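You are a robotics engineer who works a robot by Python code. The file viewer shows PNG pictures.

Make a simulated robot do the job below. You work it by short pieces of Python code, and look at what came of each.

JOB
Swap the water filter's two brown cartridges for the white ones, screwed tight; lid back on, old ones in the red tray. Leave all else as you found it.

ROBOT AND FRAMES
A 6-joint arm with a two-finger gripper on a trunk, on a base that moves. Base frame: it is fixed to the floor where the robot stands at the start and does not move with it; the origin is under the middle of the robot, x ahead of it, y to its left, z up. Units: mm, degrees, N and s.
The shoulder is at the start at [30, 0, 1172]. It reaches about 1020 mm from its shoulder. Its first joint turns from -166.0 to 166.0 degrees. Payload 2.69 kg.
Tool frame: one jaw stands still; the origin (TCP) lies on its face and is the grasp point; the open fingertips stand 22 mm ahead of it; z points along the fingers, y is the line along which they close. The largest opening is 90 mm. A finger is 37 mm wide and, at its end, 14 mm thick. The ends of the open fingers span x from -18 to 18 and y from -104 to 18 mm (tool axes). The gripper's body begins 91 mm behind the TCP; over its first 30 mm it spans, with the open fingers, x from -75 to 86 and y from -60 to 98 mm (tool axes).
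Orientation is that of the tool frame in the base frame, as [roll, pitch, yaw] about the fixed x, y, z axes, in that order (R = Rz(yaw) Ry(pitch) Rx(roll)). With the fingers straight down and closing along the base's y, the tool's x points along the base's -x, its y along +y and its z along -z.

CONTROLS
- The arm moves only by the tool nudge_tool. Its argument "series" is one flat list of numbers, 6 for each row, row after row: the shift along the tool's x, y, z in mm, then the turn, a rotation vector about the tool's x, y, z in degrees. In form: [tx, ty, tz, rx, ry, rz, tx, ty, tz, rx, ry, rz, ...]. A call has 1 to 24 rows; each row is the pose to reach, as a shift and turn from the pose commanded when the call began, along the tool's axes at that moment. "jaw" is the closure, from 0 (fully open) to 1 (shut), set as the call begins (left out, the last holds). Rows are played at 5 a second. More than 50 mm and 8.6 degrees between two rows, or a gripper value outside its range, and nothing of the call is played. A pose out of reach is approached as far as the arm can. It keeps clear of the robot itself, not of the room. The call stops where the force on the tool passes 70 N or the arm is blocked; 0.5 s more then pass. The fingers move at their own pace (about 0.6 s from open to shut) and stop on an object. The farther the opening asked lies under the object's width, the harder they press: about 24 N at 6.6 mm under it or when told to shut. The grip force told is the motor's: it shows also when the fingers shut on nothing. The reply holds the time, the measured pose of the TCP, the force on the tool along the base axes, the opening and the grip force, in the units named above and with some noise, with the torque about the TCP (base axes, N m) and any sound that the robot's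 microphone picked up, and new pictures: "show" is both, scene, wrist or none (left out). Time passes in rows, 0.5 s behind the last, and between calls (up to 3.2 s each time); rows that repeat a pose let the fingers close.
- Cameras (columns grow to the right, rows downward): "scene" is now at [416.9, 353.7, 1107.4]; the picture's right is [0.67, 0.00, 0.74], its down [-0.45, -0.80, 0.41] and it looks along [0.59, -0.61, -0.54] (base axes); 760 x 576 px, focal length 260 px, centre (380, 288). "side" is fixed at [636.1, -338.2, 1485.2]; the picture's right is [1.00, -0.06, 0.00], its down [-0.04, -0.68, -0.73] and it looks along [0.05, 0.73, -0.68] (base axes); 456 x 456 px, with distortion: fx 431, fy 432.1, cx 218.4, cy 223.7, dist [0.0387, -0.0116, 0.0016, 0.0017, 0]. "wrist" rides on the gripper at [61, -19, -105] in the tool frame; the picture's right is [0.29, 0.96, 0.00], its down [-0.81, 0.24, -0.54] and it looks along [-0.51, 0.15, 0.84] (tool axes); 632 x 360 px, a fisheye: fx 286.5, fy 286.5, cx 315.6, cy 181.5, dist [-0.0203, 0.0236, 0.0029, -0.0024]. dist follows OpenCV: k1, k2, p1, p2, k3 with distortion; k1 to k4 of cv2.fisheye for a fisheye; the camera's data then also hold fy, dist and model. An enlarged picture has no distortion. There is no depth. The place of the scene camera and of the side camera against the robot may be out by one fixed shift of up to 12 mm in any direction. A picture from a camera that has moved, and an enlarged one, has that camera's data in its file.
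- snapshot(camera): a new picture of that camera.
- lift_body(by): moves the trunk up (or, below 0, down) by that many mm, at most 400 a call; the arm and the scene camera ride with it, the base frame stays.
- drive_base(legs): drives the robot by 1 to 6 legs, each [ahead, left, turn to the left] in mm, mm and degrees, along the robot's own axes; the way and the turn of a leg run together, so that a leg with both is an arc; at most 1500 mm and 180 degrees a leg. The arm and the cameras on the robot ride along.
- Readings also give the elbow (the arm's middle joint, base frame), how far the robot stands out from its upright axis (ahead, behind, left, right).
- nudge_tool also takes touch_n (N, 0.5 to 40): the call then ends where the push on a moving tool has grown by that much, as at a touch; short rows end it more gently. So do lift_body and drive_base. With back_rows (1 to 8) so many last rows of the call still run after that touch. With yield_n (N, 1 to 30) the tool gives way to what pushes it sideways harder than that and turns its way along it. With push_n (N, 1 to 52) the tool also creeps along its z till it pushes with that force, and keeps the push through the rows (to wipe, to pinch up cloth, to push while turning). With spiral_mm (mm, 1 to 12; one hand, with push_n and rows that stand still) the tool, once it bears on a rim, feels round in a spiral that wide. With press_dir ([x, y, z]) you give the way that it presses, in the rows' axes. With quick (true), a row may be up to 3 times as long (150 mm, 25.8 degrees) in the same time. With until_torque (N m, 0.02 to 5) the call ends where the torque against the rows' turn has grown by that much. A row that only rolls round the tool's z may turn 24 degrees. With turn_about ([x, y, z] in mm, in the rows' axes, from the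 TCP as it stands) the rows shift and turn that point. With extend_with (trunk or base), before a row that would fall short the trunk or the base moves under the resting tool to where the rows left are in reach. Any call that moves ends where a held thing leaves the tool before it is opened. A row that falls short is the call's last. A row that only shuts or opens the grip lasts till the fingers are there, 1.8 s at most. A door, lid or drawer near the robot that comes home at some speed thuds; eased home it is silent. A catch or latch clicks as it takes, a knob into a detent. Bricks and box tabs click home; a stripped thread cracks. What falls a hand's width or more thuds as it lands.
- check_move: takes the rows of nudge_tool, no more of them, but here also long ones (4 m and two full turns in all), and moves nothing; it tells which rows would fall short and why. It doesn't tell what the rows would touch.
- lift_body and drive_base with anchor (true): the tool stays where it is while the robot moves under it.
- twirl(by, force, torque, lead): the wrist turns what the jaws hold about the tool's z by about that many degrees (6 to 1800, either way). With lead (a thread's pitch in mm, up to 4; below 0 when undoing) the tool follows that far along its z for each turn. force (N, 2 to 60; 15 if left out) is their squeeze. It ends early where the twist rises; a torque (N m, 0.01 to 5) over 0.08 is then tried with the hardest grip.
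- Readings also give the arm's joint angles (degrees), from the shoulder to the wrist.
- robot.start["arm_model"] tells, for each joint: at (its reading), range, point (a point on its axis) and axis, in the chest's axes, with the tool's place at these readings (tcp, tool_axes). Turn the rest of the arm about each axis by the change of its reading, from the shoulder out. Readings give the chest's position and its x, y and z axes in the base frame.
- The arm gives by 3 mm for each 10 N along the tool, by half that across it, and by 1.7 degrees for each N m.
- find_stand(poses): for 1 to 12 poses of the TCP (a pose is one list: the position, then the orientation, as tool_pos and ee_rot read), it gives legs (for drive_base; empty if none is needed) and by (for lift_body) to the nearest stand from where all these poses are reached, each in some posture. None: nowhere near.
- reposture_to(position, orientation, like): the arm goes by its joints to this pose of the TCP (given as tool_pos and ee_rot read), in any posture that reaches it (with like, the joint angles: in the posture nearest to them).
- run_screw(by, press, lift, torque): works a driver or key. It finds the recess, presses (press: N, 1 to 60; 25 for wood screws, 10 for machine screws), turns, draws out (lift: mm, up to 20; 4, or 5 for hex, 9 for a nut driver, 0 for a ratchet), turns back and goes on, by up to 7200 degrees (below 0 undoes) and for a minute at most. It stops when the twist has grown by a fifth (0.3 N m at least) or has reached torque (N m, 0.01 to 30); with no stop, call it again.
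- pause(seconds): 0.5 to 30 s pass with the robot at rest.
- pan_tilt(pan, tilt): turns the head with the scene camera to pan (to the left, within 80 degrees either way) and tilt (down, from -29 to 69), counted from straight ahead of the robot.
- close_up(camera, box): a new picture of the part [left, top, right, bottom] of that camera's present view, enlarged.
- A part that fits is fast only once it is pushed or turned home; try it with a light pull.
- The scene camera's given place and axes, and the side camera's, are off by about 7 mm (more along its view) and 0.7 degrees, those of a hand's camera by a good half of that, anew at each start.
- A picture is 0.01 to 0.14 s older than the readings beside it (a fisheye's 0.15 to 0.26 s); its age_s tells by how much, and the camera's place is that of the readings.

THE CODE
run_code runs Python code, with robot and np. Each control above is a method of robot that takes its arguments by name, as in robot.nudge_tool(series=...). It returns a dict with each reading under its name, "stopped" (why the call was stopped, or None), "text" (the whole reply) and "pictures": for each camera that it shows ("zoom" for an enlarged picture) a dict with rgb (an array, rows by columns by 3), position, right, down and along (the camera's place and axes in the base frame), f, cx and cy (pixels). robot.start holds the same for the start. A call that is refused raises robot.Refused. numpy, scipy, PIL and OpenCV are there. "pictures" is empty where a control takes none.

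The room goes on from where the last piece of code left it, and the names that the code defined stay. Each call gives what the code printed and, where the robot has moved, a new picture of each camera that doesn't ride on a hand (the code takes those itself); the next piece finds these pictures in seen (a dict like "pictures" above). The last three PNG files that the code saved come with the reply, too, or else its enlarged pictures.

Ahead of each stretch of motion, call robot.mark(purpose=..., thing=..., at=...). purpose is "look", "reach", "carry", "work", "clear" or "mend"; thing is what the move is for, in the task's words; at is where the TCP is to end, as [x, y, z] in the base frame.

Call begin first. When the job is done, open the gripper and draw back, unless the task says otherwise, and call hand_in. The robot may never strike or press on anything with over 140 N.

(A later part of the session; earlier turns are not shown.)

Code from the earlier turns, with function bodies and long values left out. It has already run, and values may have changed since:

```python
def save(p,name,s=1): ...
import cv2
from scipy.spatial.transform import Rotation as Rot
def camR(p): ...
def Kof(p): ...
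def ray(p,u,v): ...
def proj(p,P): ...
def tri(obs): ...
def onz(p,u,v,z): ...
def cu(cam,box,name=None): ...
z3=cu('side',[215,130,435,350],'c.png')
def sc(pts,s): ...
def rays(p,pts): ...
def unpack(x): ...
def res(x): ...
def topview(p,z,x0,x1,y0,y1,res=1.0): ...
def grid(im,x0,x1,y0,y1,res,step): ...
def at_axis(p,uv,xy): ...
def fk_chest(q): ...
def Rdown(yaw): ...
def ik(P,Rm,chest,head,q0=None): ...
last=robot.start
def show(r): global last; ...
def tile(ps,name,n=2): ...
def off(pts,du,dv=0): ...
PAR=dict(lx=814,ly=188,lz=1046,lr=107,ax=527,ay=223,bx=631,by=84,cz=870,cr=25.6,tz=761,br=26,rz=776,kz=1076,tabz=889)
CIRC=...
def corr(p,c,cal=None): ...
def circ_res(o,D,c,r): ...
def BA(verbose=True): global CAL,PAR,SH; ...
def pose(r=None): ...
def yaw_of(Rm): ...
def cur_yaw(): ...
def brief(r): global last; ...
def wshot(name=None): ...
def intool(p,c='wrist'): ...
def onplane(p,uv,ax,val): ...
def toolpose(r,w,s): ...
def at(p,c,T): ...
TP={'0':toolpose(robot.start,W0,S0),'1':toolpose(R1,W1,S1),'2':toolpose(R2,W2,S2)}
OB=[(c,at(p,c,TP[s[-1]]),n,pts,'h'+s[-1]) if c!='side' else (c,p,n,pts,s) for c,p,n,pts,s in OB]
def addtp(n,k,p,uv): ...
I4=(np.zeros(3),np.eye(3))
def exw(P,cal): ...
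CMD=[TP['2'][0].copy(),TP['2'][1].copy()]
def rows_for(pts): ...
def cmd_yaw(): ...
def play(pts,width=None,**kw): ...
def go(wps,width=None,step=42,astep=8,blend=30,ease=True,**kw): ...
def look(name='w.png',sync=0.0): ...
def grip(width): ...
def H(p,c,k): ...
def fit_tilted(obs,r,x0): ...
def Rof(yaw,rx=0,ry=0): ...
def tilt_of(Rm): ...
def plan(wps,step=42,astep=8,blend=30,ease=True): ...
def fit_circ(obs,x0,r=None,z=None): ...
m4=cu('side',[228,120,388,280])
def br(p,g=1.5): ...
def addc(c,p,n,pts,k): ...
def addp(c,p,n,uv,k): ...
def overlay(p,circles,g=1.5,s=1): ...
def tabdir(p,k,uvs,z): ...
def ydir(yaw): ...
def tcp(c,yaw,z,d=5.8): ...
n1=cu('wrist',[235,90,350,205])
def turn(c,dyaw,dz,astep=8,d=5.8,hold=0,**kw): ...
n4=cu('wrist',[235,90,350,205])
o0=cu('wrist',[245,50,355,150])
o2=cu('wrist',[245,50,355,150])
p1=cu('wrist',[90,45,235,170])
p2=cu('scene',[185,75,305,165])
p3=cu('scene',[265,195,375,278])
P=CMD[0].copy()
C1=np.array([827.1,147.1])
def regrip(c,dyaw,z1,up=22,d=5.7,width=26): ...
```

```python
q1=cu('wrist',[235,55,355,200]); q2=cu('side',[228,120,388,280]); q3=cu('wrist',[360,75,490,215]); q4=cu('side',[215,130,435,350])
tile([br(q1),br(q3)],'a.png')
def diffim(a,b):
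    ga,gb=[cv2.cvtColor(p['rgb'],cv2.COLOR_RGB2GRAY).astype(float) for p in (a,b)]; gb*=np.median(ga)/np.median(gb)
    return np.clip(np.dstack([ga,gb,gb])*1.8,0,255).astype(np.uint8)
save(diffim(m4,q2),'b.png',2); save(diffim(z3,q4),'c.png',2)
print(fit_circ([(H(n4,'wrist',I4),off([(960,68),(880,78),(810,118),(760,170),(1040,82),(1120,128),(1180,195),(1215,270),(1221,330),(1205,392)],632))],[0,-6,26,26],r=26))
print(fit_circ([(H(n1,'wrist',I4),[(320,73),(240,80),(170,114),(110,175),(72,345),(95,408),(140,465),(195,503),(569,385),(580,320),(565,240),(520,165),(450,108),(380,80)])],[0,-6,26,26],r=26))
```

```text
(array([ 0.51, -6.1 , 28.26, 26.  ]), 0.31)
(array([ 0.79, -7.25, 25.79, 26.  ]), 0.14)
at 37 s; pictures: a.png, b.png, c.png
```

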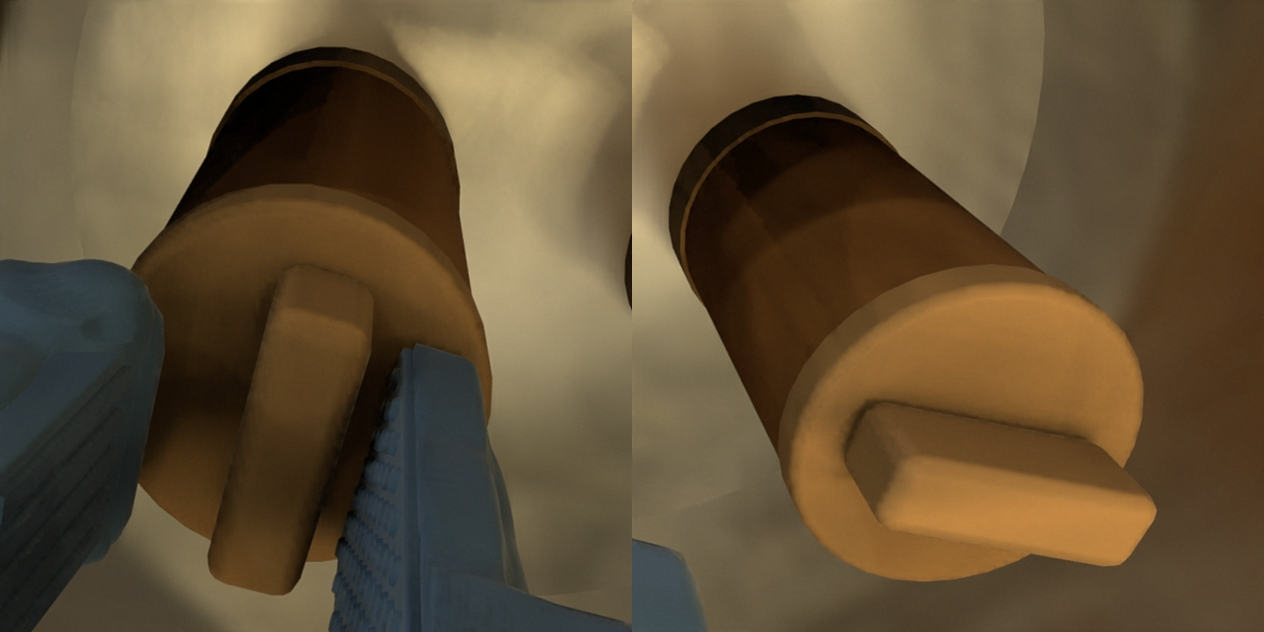

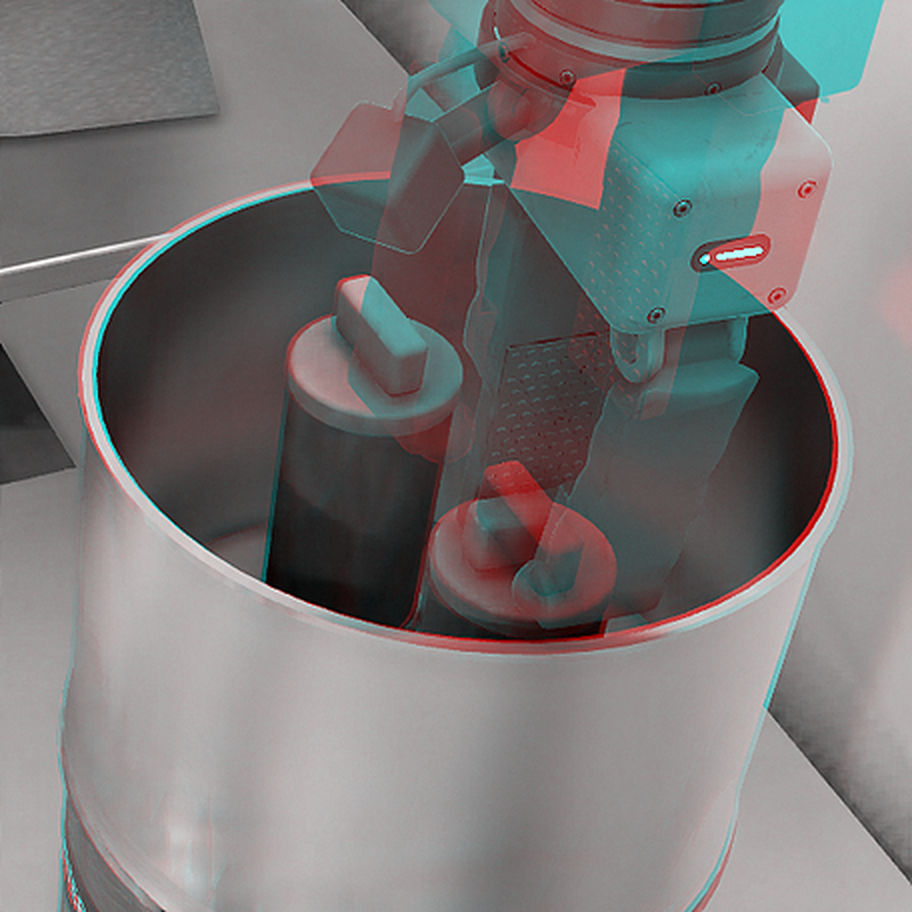

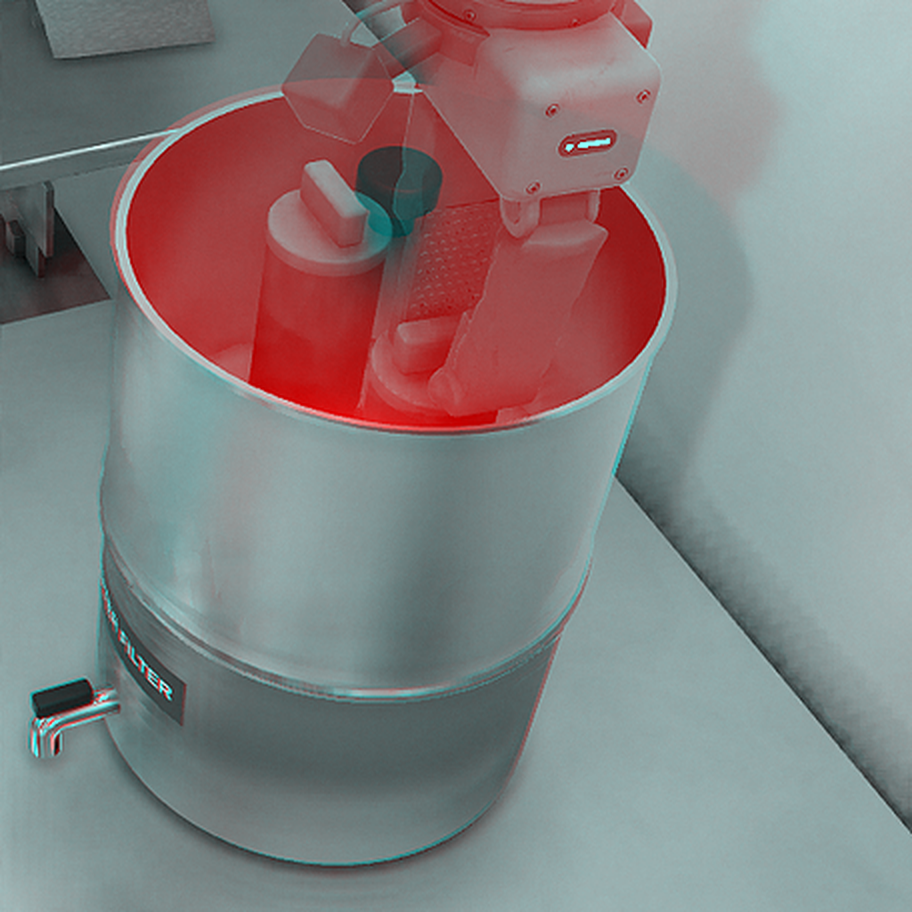

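```python
# drop the views of the far cartridge taken while the filter may have shifted
OB[:]=[o for o in OB if not(o[4] in('h12','h13') and o[2] in('cap2','ring2'))]
PAR.update(x2b=802,y2b=233,x1b=828,y1b=145,z1b=1018)
CIRC['cap2b']=lambda P:((P['x2b'],P['y2b'],P['z1']),P['cr']); CIRC['ring2b']=lambda P:((P['x2b'],P['y2b'],P['z1']-P['cz']+P['rz']),P['br'])
CIRC['cap1b']=lambda P:((P['x1b'],P['y1b'],P['z1b']),P['cr']); CIRC['ring1b']=lambda P:((P['x1b'],P['y1b'],P['z1b']-P['cz']+P['rz']),P['br'])
capq1=[(300,197),(235,206),(180,238),(143,275),(370,216),(430,262),(472,325),(491,400),(145,492),(175,524),(205,544),(325,561)]
addc('wrist',q1,'cap1b',capq1,'15'); addc('wrist',q1,'ring1b',[(222,124),(255,87),(295,66),(335,61),(380,73),(420,102),(447,140)],'15')
addc('wrist',q3,'cap2b',off([(1010,281),(930,297),(860,340),(812,400),(790,470),(805,530),(855,570),(925,582),(1000,568),(1130,460),(1143,390),(1125,335),(1075,294)],632),'15')
addc('wrist',q3,'ring2b',off([(684,265),(683,215),(710,165),(760,125),(815,112),(860,121)],632),'15')
addc('side',q2,'cap2b',sc([(288,365),(302,332),(330,318),(420,324),(450,346),(462,376),(448,405),(415,421),(380,423),(330,414),(300,393)],2),'')
BA()
print(fit_circ([(H(q1,'wrist',I4),capq1)],[0,-6,26,26],r=26))
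print(fit_circ([(H(n4,'wrist',I4),off([(960,68),(880,78),(810,118),(760,170),(1040,82),(1120,128),(1180,195),(1215,270),(1221,330),(1205,392)],632))],[0,-6,26,26],r=26))
```

```text
h0 lid 0.45
side0 capA 0.42
h2 lid 0.63
h2 lid 0.9
h9 cap1 0.52
side0 cap1 0.9
side0 cap2 0.58
side0 rim 1.24
h15 cap1b 0.53
side0 cap2b 0.55
side0 knob 0.79
h0 tabB 0.88
h1 knob 0.99
h9 tab1 1.23
{'scene': array([-4.42,  3.78, -6.08,  0.2 ,  0.09, -0.43]), 'side': array([-0.33,  7.37, -1.72, -0.5 , -0.01, -0.19]), 'wrist': array([ 4.4 , -1.86, -7.01, -0.25,  0.54,  0.01])}
wrist sd [0.38 0.61 1.14 0.06 0.08 0.09]
lx 813.4±0.5, ly 189.7±0.4, lz 1046.3±1.3, lr 107.8±0.2, ax 523.5±0.5, ay 224.6±0.4, bx 627.9±0.5, by 84.3±0.4, cz 869.7±1.3, cr 25.9±0.0, tz 759.2±1.4, br 26.0±0.1, rz 774.5±1.4, kz 1077.5±1.3, tabz 888.5±1.3, kr 15.6±0.2, pw 14.9±0.2, pz0 -44.5±1.1, pz1 21.8±1.0, py 0.2±0.3, sw 14.9±0.3, sy -60.3±1.1, sz -99.8±1.3, x1 825.9±0.4, y1 145.8±0.5, x2 800.6±0.5, y2 234.2±0.5, z1 1017.0±1.2, ri 103.1±0.2, zi 1043.3±1.2, px 813.0±0.4, pyy 190.2±0.5, x2b 801.4±0.5, y2b 231.9±0.5, x1b 827.1±0.5, y1b 143.8±0.6, z1b 1017.5±1.4
{'h0': array([ 0.26,  0.13,  0.11, -0.04, -0.07, -0.12]), 'h1': array([-0.14, -0.1 , -0.04,  0.06,  0.01,  0.23]), 'h10': array([-0.25, -0.35, -0.05, -0.01,  0.01, -0.01]), 'h13': array([ 2.21,  0.55,  0.35,  0.06, -0.08, -0.05]), 'h15': array([-0.21,  0.99,  0.93,  0.03, -0.02,  0.02]), 'h2': array([-0.67,  0.06, -0.45,  0.05,  0.08,  0.  ]), 'h9': array([-0.02, -1.9 , -0.55, -0.06,  0.01,  0.02]), 'side0': array([ 0.01, -0.06, -0.14, -0.04, -0.02, -0.  ]), 'sideT0': array([-0.05,  0.03,  0.08,  0.02,  0.01,  0.01]), 'sideT2': array([ 0.11, -0.07, -0.03, -0.02, -0.  , -0.02]), 'sideT9': array([-0.07,  0.08,  0.07,  0.02,  0.01,  0.02])}
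(array([  1.66, -10.62,  27.77,  26.  ]), 0.52)
(array([ 0.32, -6.42, 28.36, 26.  ]), 0.31)
at 37 s; pictures: none, as the robot has not moved
```

```python
P=CMD[0]+CMD[1]@[1.2,-3.8,0]
play([(P,CMD[1]),(P,CMD[1])],0)
C1=(CMD[0]+CMD[1]@[0,-5.2,0])[:2]; print(C1)
robot.mark(purpose='work',thing='brown cartridge',at=list(tcp(C1,195,1046)[:3]))
turn(C1,184,2.4,astep=16,d=5.2,until_torque=1.0)
k,W16,S16=look('a.png')
P=CMD[0].copy()
r=play([(P+[0,0,z],CMD[1]) for z in (1.5,3,6,10,15,20,25)],touch_n=5)
k,W17,S17=look()
```

```text
{'stopped': None, 'time': 37.2, 'tool_pos': [827.6, 152.2, 1043.7], 'ee_rot': [179.8, 0.1, -169.9], 'contact_force': [3.0, 6.4, 0.6], 'wrist_torque': [0.24, 0.04, 0.05], 'grip_width': 10.9, 'finger_force': 23.9, 'joint angles': [-29.2, 50.5, 0.0, 80.2, 0.3, 48.9, 19.1], "joints allow a turn about the tool's z of": [150.0, -190.0]} yaw 10.1
[827.41 144.34]
{'stopped': None, 'time': 40.0, 'tool_pos': [829.5, 138.4, 1045.2], 'ee_rot': [179.7, 0.1, 14.3], 'contact_force': [0.0, -2.0, -4.2], 'wrist_torque': [-0.08, 0.19, -0.05], 'grip_width': 10.9, 'finger_force': 24.4, 'joint angles': [-28.4, 49.9, 0.0, 81.1, -0.4, 48.9, -165.5], "joints allow a turn about the tool's z of": [330.0, 0.0]} yaw 194.3
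shot 16 pose [ 828.94  138.12 1044.68] minus cmd [ 0.22 -1.18 -1.33] [-0.27  0.05 -0.19]
{'stopped': "stopped in row 4: the force on the tool changed by as much as was asked; the commanded pose now lies on the row's line, as far along as the tool got", 'time': 41.2, 'tool_pos': [830.0, 138.5, 1045.3], 'ee_rot': [179.6, 0.1, 14.3], 'contact_force': [0.0, -0.9, -3.8], 'wrist_torque': [-0.14, 0.19, 0.02], 'grip_width': 10.9, 'finger_force': 24.0, 'joint angles': [-28.4, 49.9, 0.0, 81.1, -0.5, 48.8, -165.2], "joints allow a turn about the tool's z of": [330.0, 0.0], 'stopped in row 4': "the force on the tool changed by as much as was asked; the commanded pose now lies on the row's line, as far along as the tool got"} yaw 194.3
shot 17 pose [ 829.4   138.19 1044.71] minus cmd [-0.6  -0.31 -0.59] [ 0.03 -0.07 -0.04]
at 41 s; pictures: scene, side, a.png, w.png
```

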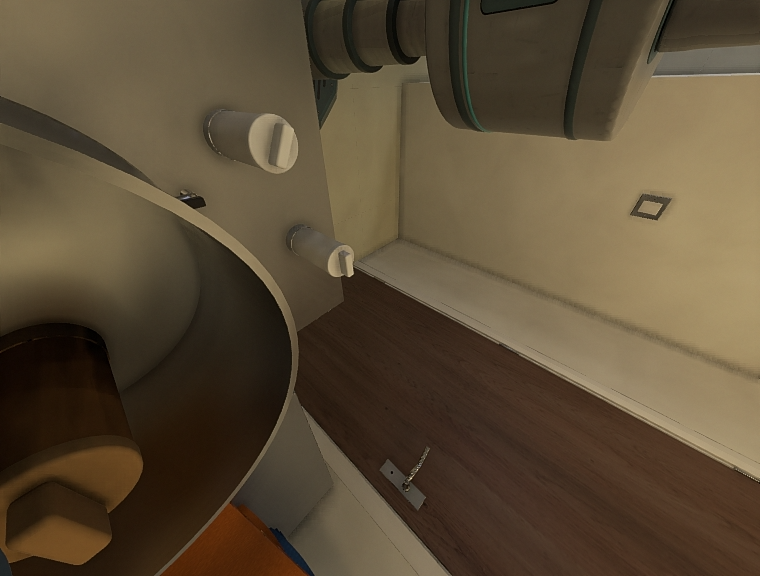

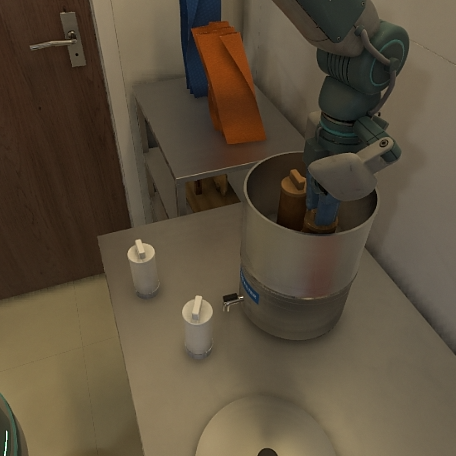

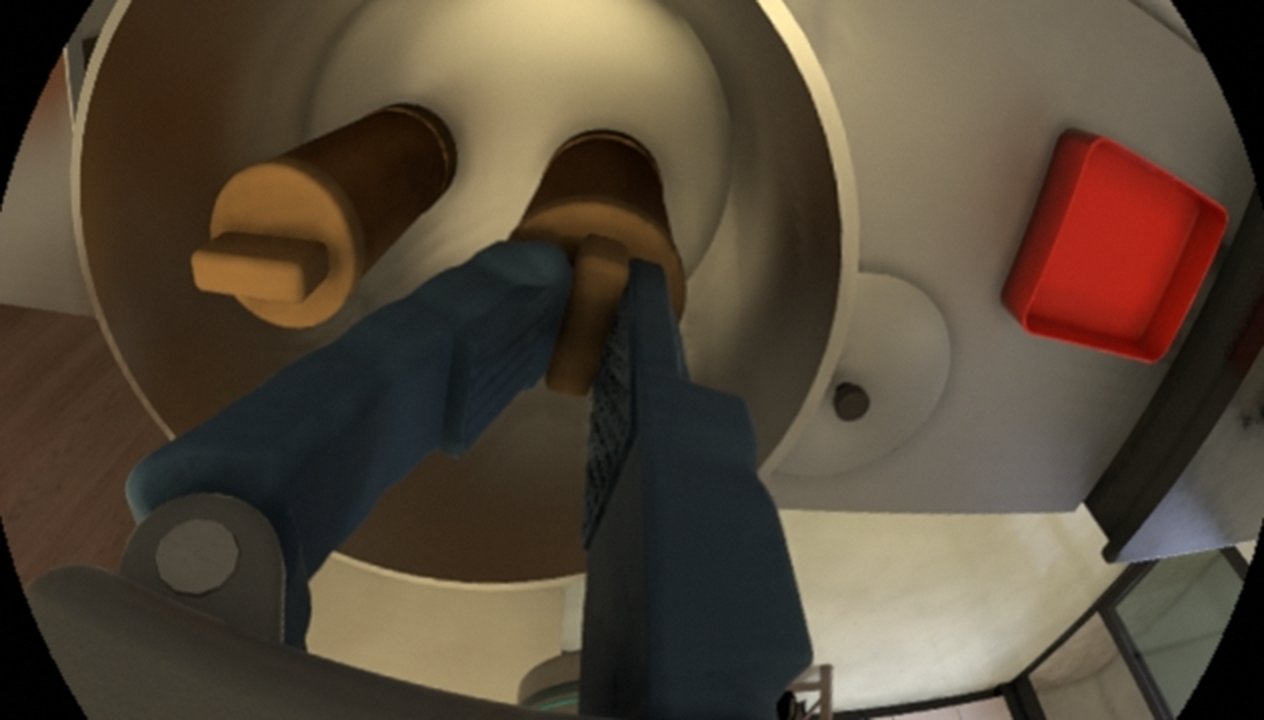

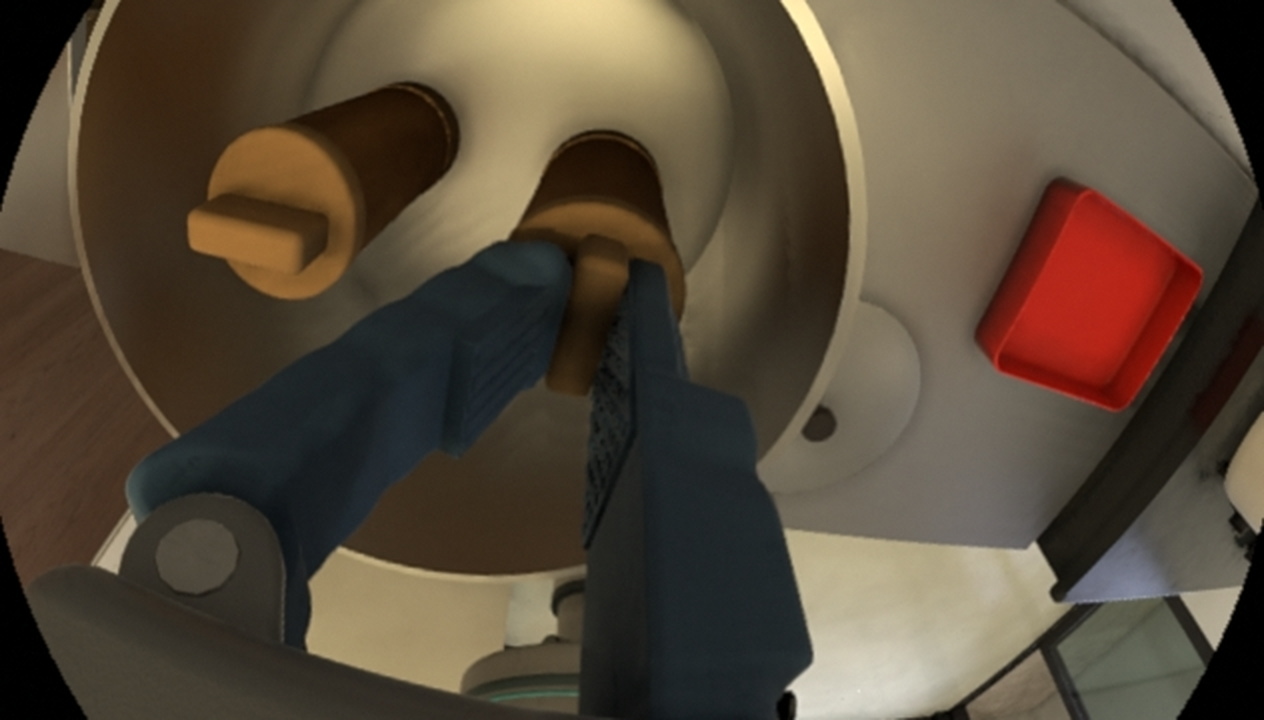

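```python
C1=np.array([828.0,143.8]); CMD[:]=[np.array([829.4,138.4,1045.6]),Rof(194.3,-.1,0)]
robot.mark(purpose='work',thing='brown cartridge',at=list(tcp(C1,194,1047)[:3]))
regrip(C1,-180,1044.6)
grip(0)
k,W18,S18=look('a.png',sync=.6)
C1=(CMD[0]+CMD[1]@[0,-5.6,0])[:2]; print(C1)
turn(C1,180,2.2,astep=15,d=5.6,until_torque=1.0)
P=CMD[0].copy()
r=play([(P+[0,0,z],CMD[1]) for z in (1,3,6,10,15,20,25)],touch_n=6)
k,W19,S19=look()
```

```text
{'stopped': None, 'time': 45.1, 'tool_pos': [826.9, 149.6, 1045.1], 'ee_rot': [179.9, 0.1, -165.8], 'contact_force': [0.7, -0.2, 0.1], 'wrist_torque': [-0.01, 0.04, 0.01], 'grip_width': 26.6, 'finger_force': 0.0, 'joint angles': [-29.2, 50.3, 0.0, 80.3, 0.0, 49.0, 15.3], "joints allow a turn about the tool's z of": [150.0, -180.0]} yaw 14.2
{'stopped': None, 'time': 45.6, 'tool_pos': [826.4, 150.2, 1044.7], 'ee_rot': [179.9, 0.0, -165.8], 'contact_force': [2.3, -2.5, -0.4], 'mean force': [0.9, -0.99, 0.26], 'wrist_torque': [0.02, 0.06, -0.05], 'grip_width': 10.9, 'finger_force': 24.1, 'joint angles': [-29.2, 50.4, 0.0, 80.2, 0.1, 49.1, 15.2], "joints allow a turn about the tool's z of": [150.0, -180.0]} yaw 14.2
shot 18 pose [ 826.58  149.39 1044.22] minus cmd [ 0.03 -0.13 -0.38] [ 0.1   0.06 -0.09]
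[827.94 144.01]
{'stopped': None, 'time': 48.4, 'tool_pos': [830.6, 137.3, 1045.5], 'ee_rot': [179.8, 0.1, 13.9], 'contact_force': [3.4, -3.0, -2.0], 'wrist_torque': [-0.25, 0.18, -0.06], 'grip_width': 10.9, 'finger_force': 23.6, 'joint angles': [-28.3, 49.9, 0.0, 81.0, -0.3, 48.9, -165.1], "joints allow a turn about the tool's z of": [330.0, 0.0]} yaw 193.9
{'stopped': "stopped in row 3: the force on the tool changed by as much as was asked; the commanded pose now lies on the row's line, as far along as the tool got", 'time': 49.6, 'tool_pos': [830.1, 137.0, 1045.5], 'ee_rot': [179.7, 0.2, 13.8], 'contact_force': [-0.1, -3.8, -2.6], 'wrist_torque': [-0.07, -0.02, 0.03], 'grip_width': 10.9, 'finger_force': 23.8, 'joint angles': [-28.4, 50.0, 0.0, 80.9, -0.5, 49.0, -164.9], "joints allow a turn about the tool's z of": [330.0, 0.0], 'stopped in row 3': "the force on the tool changed by as much as was asked; the commanded pose now lies on the row's line, as far along as the tool got"} yaw 193.8
shot 19 pose [ 829.75  137.48 1045.18] minus cmd [-0.35  0.48 -0.32] [ 0.   -0.15  0.04]
at 50 s; pictures: scene, side, a.png, w.png
```

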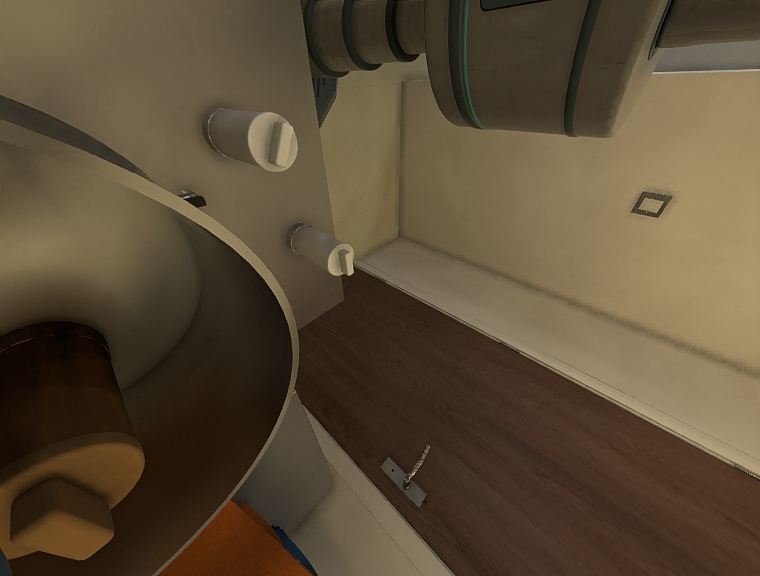

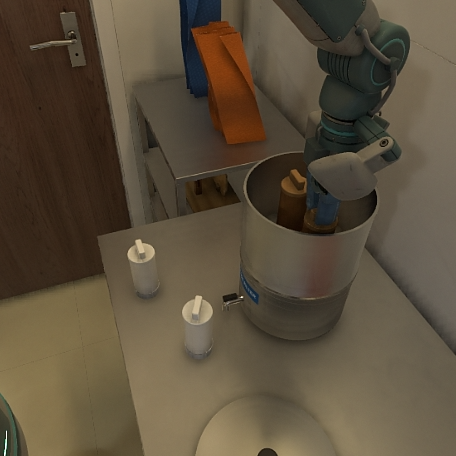

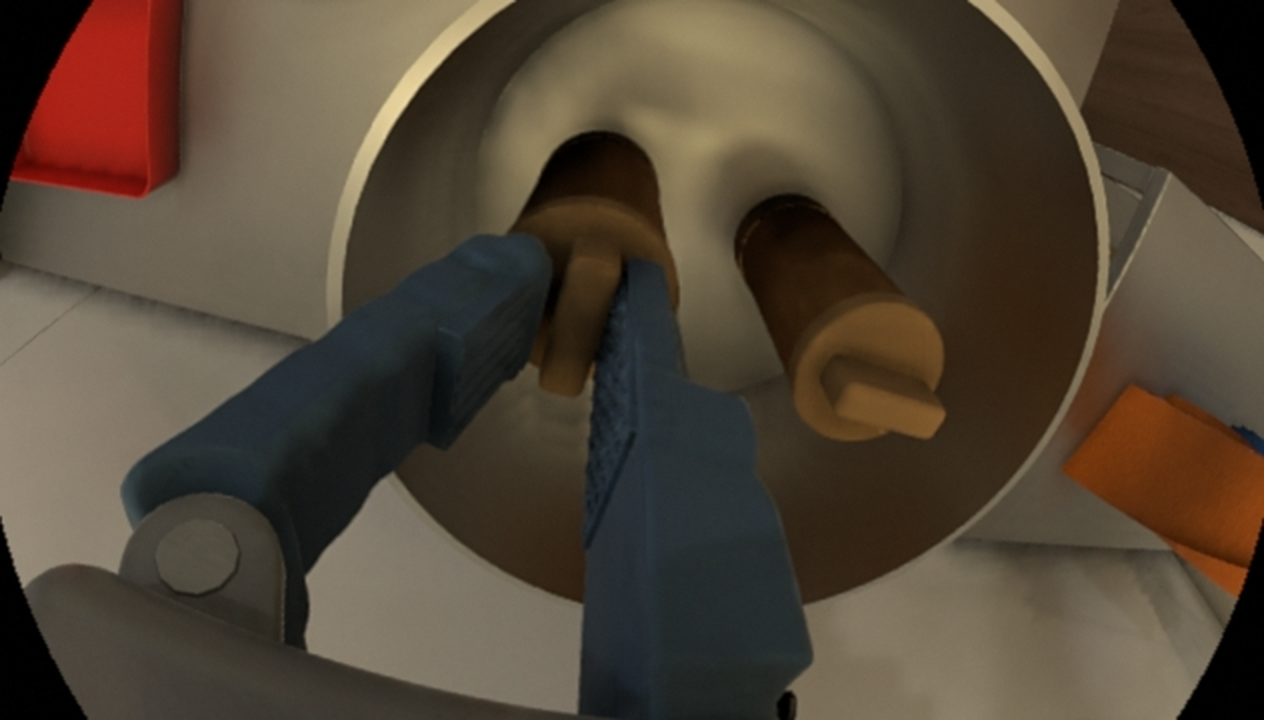

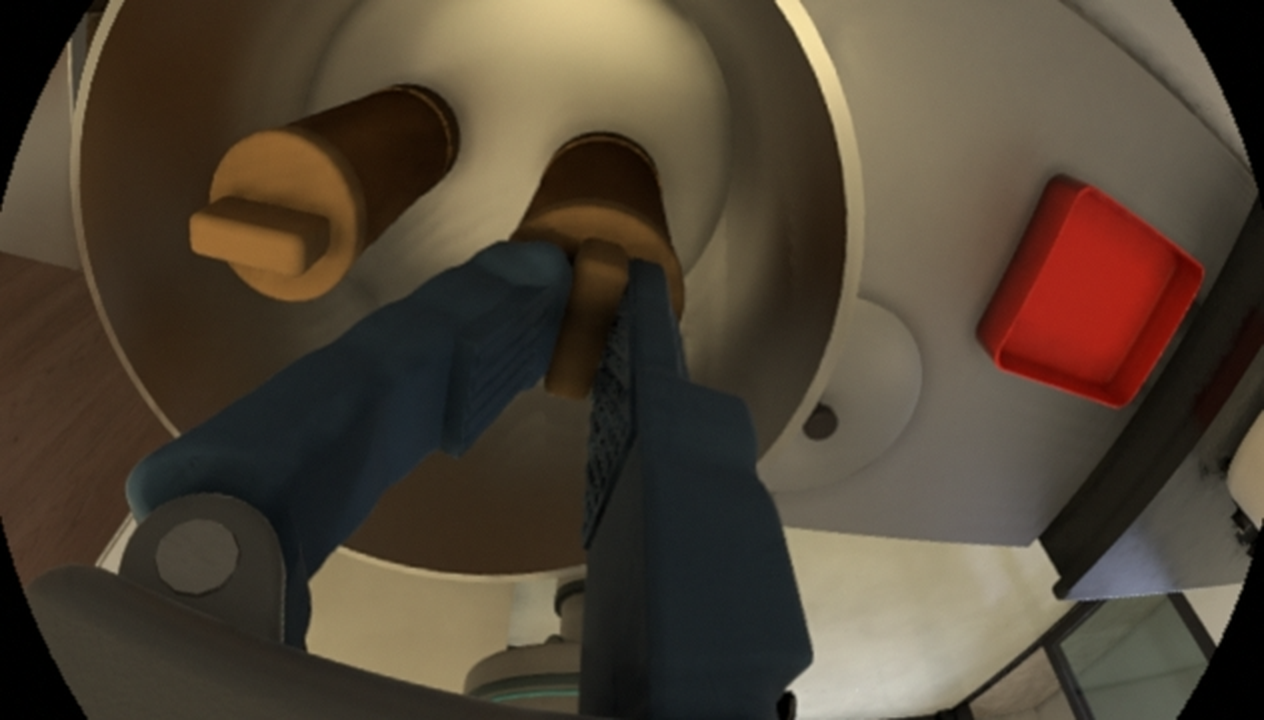

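```python
r1=cu('side',[265,160,345,240]); r2=cu('wrist',[245,50,355,150]); r3=cu('wrist',[90,30,235,160])
save(br(r1),'a.png',2); tile([br(r2),br(r3)],'b.png'); tile([diffim(o0,r2),diffim(o2,r2)],'c.png')
```

```text
at 50 s; pictures: a.png, b.png, c.png
```

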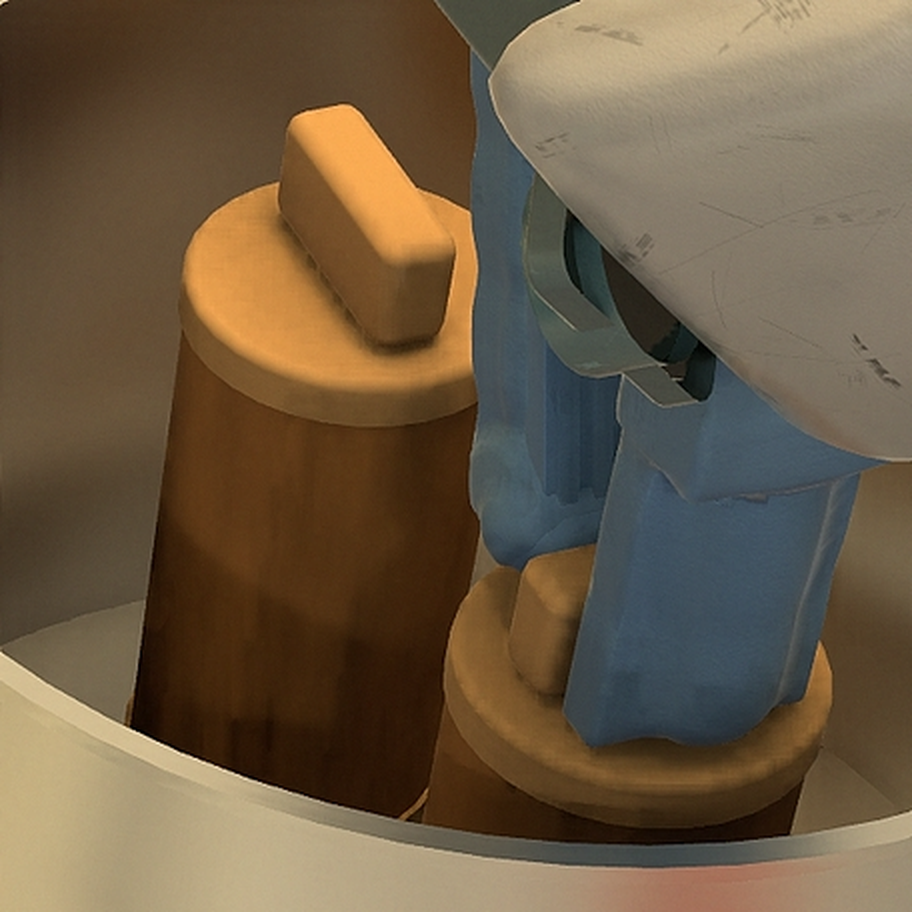

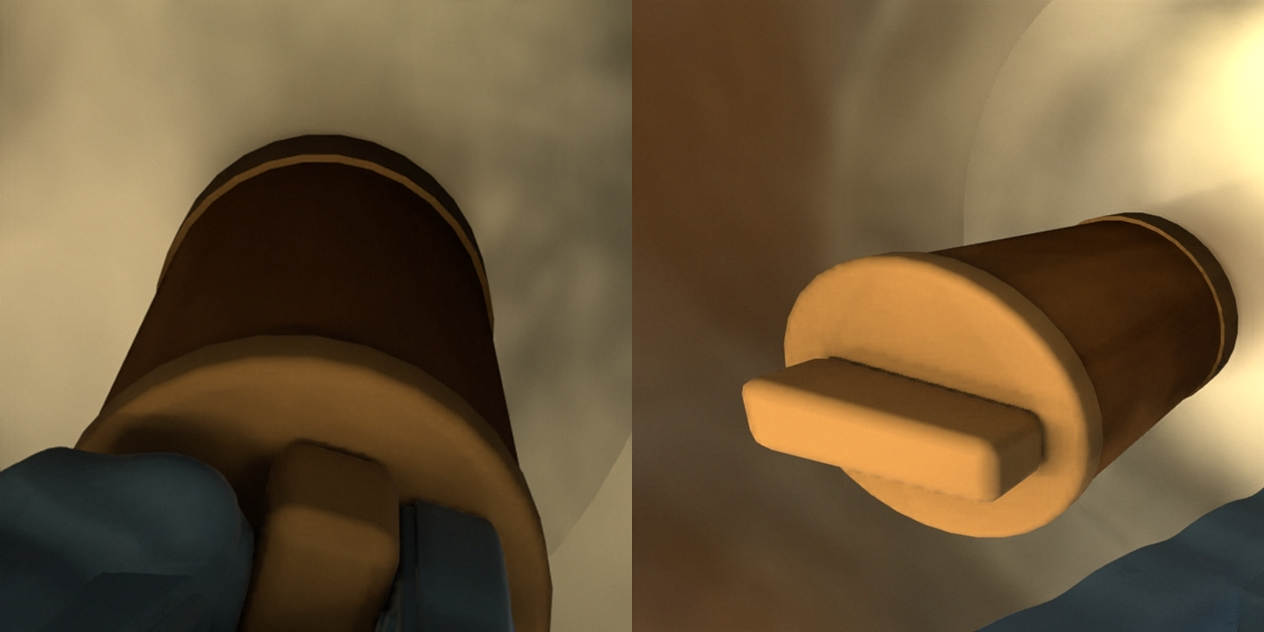

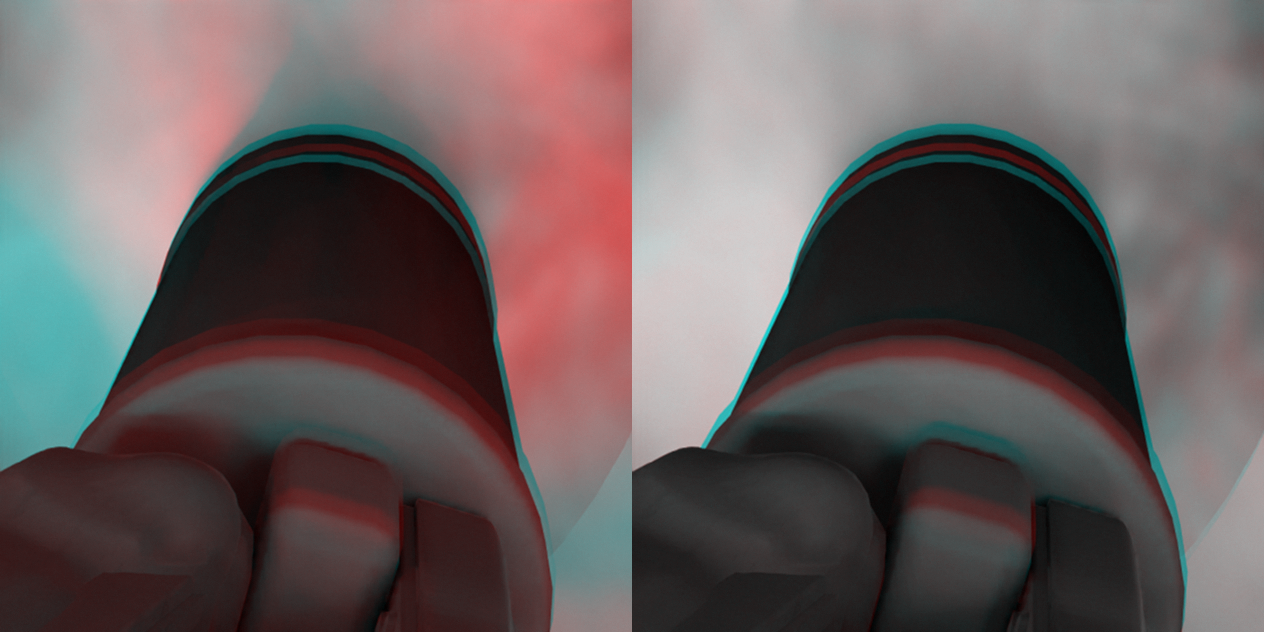

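```python
def resync(n=None):
    w=robot.snapshot(camera='wrist')['pictures']['wrist']; s=robot.snapshot(camera='scene')['pictures']['scene']; return toolpose(last,w,s)
def pulltest():
    P,Rm=CMD[0].copy(),CMD[1].copy()
    r=play([(P+[0,0,z],Rm) for z in (1,3,6,10,15,20,25)],touch_n=6)
    if r['stopped']:
        T=resync(); CMD[:]=[np.r_[P[:2],T[0][2]+.4],Rm]; print('   held at',T[0])
    return not r['stopped']
C1=np.array([828.2,143.3]); CMD[:]=[np.array([829.3,138.5,1045.7]),Rdown(194.0)]
tot=628
for i in range(2):
    z=CMD[0][2]-.9
    regrip(C1,-180,z,d=6.0); grip(0); T=resync(); print('   gripped at',T[0],T[0]-CMD[0])
    turn(C1,180,2.0,astep=15,d=6.1,until_torque=1.0); tot+=180
    if pulltest(): print('free at',tot); break
k,W20,S20=look()
```

```text
{'stopped': None, 'time': 53.3, 'tool_pos': [826.0, 149.5, 1044.6], 'ee_rot': [-179.9, 0.1, -165.5], 'contact_force': [0.1, 0.6, 1.6], 'wrist_torque': [0.08, 0.02, -0.04], 'grip_width': 26.6, 'finger_force': 0.0, 'joint angles': [-29.3, 50.3, 0.0, 80.4, -0.2, 49.1, 15.2], "joints allow a turn about the tool's z of": [150.0, -180.0]} yaw 14.5
{'stopped': None, 'time': 54.1, 'tool_pos': [825.6, 148.7, 1045.7], 'ee_rot': [179.9, 0.0, -165.6], 'contact_force': [-0.3, -2.4, 1.6], 'mean force': [-0.52, -0.56, 1.69], 'wrist_torque': [0.21, 0.09, 0.02], 'grip_width': 11.5, 'finger_force': 23.7, 'joint angles': [-29.2, 50.3, 0.0, 80.3, 0.2, 49.2, 14.9], "joints allow a turn about the tool's z of": [150.0, -180.0]} yaw 14.4
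   gripped at [ 825.65  148.74 1045.29] [-1.05 -0.57  0.49]
{'stopped': None, 'time': 56.9, 'tool_pos': [830.6, 137.7, 1045.4], 'ee_rot': [179.9, -0.1, 14.4], 'contact_force': [3.9, -0.2, -0.8], 'wrist_torque': [-0.25, 0.23, -0.07], 'grip_width': 11.3, 'finger_force': 23.5, 'joint angles': [-28.2, 49.8, 0.0, 81.2, -0.2, 48.8, -165.7], "joints allow a turn about the tool's z of": [330.0, 0.0]} yaw 194.4
{'stopped': "stopped in row 4: the force on the tool changed by as much as was asked; the commanded pose now lies on the row's line, as far along as the tool got", 'time': 58.2, 'tool_pos': [828.4, 138.3, 1046.7], 'ee_rot': [179.7, 0.0, 14.4], 'contact_force': [2.6, -1.5, -1.9], 'wrist_torque': [-0.09, -0.03, -0.01], 'grip_width': 11.3, 'finger_force': 23.8, 'joint angles': [-28.3, 49.8, 0.0, 81.2, -0.5, 48.9, -165.6], "joints allow a turn about the tool's z of": [330.0, 0.0], 'stopped in row 4': "the force on the tool changed by as much as was asked; the commanded pose now lies on the row's line, as far along as the tool got"} yaw 194.4
   held at [ 828.89  137.64 1045.99]
{'stopped': None, 'time': 62.1, 'tool_pos': [826.0, 150.8, 1046.3], 'ee_rot': [-179.9, 0.4, -165.6], 'contact_force': [-1.4, 0.0, 2.3], 'wrist_torque': [-0.02, 0.05, -0.03], 'grip_width': 26.7, 'finger_force': 0.0, 'joint angles': [-29.3, 50.1, 0.0, 80.5, -0.2, 48.8, 15.3], "joints allow a turn about the tool's z of": [150.0, -180.0]} yaw 14.4
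{'stopped': None, 'time': 62.6, 'tool_pos': [826.3, 149.3, 1046.6], 'ee_rot': [179.9, 0.1, -165.6], 'contact_force': [1.8, -2.1, 1.9], 'mean force': [0.44, -0.75, 2.01], 'wrist_torque': [0.18, 0.08, 0.01], 'grip_width': 11.3, 'finger_force': 24.0, 'joint angles': [-29.2, 50.1, 0.0, 80.6, 0.0, 48.9, 15.0], "joints allow a turn about the tool's z of": [150.0, -180.0]} yaw 14.4
   gripped at [ 826.23  149.14 1046.27] [-0.47 -0.18  0.78]
{'stopped': None, 'time': 65.6, 'tool_pos': [829.5, 136.9, 1047.0], 'ee_rot': [179.8, 0.3, 14.7], 'contact_force': [-4.5, -1.5, -2.6], 'wrist_torque': [-0.22, 0.07, 0.01], 'grip_width': 11.0, 'finger_force': 24.2, 'joint angles': [-28.2, 49.9, 0.0, 80.9, -0.1, 49.3, -166.1], "joints allow a turn about the tool's z of": [330.0, 0.0]} yaw 194.7
{'stopped': "stopped in row 4: the force on the tool changed by as much as was asked; the commanded pose now lies on the row's line, as far along as the tool got", 'time': 66.8, 'tool_pos': [830.2, 137.7, 1046.7], 'ee_rot': [179.8, 0.2, 14.8], 'contact_force': [0.6, 0.3, -1.4], 'wrist_torque': [-0.06, -0.02, 0.03], 'grip_width': 11.0, 'finger_force': 24.2, 'joint angles': [-28.2, 49.8, 0.0, 81.0, -0.2, 49.2, -166.2], "joints allow a turn about the tool's z of": [330.0, 0.0], 'stopped in row 4': "the force on the tool changed by as much as was asked; the commanded pose now lies on the row's line, as far along as the tool got"} yaw 194.8
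   held at [ 829.47  137.33 1046.66]
shot 20 pose [ 829.47  137.33 1046.66] minus cmd [-0.2  -0.05 -0.4 ] [-0.22  0.1   0.84]
at 67 s; pictures: scene, side, w.png
```

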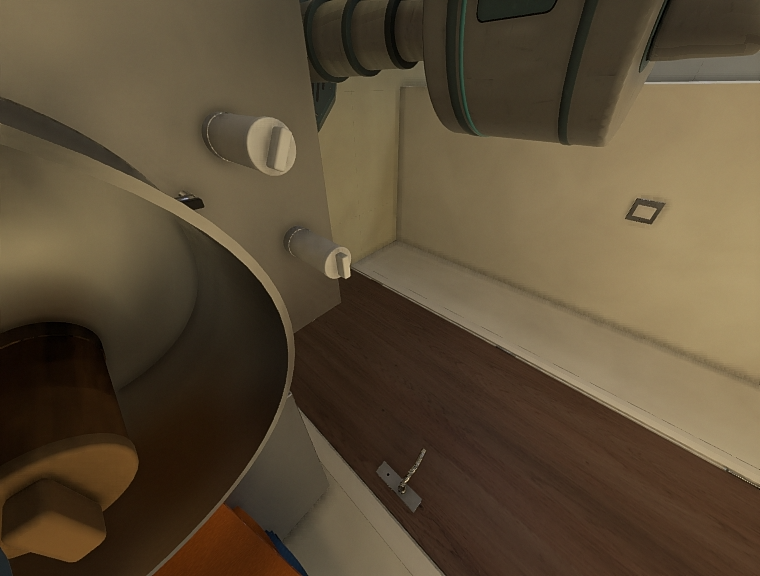

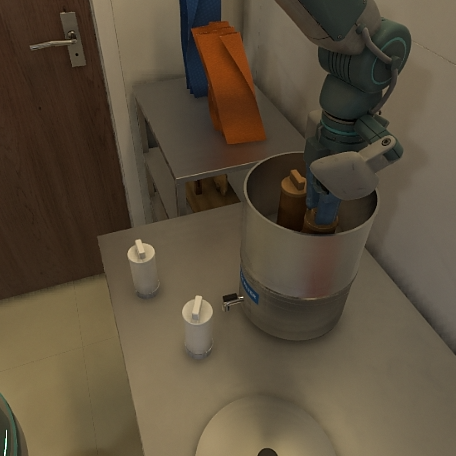

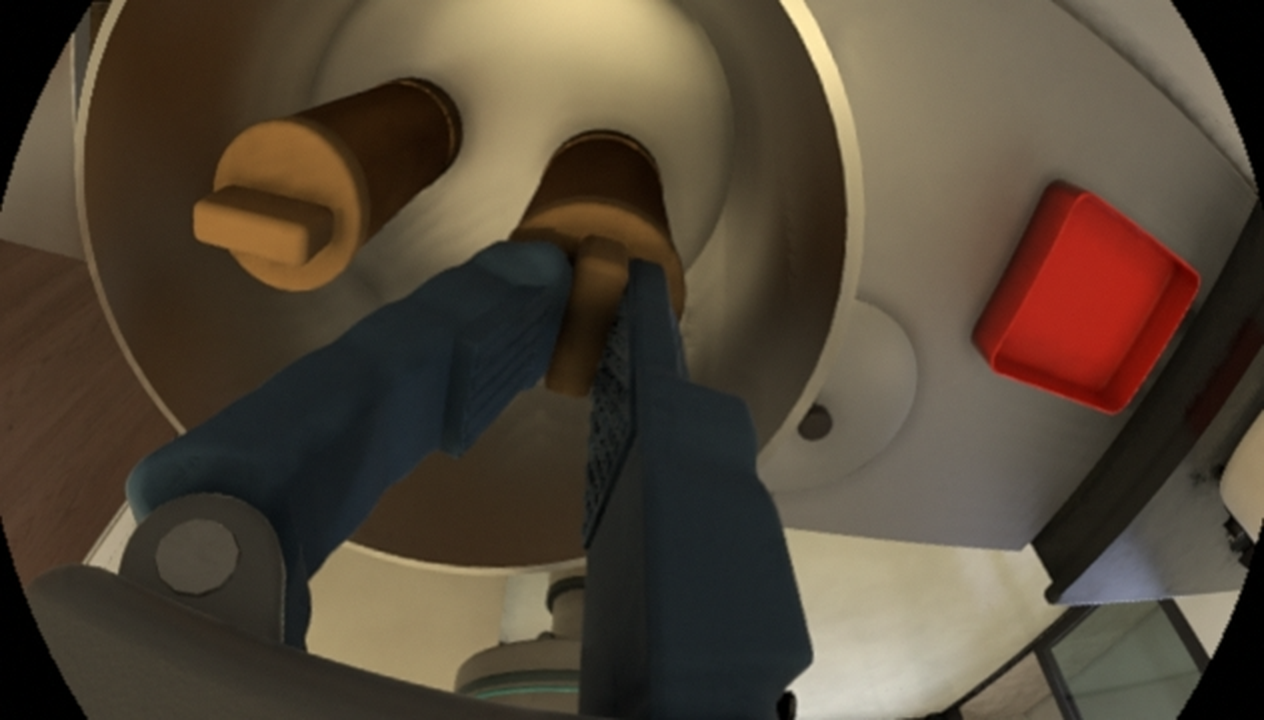

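```python
s1=cu('side',[265,160,345,240]); s2=cu('wrist',[245,50,355,150]); s3=cu('wrist',[90,30,235,160])
save(br(s1),'a.png',2); save(diffim(r1,s1),'b.png',2); tile([diffim(r2,s2),br(s3)],'c.png')
```

```text
at 67 s; pictures: a.png, b.png, c.png
```

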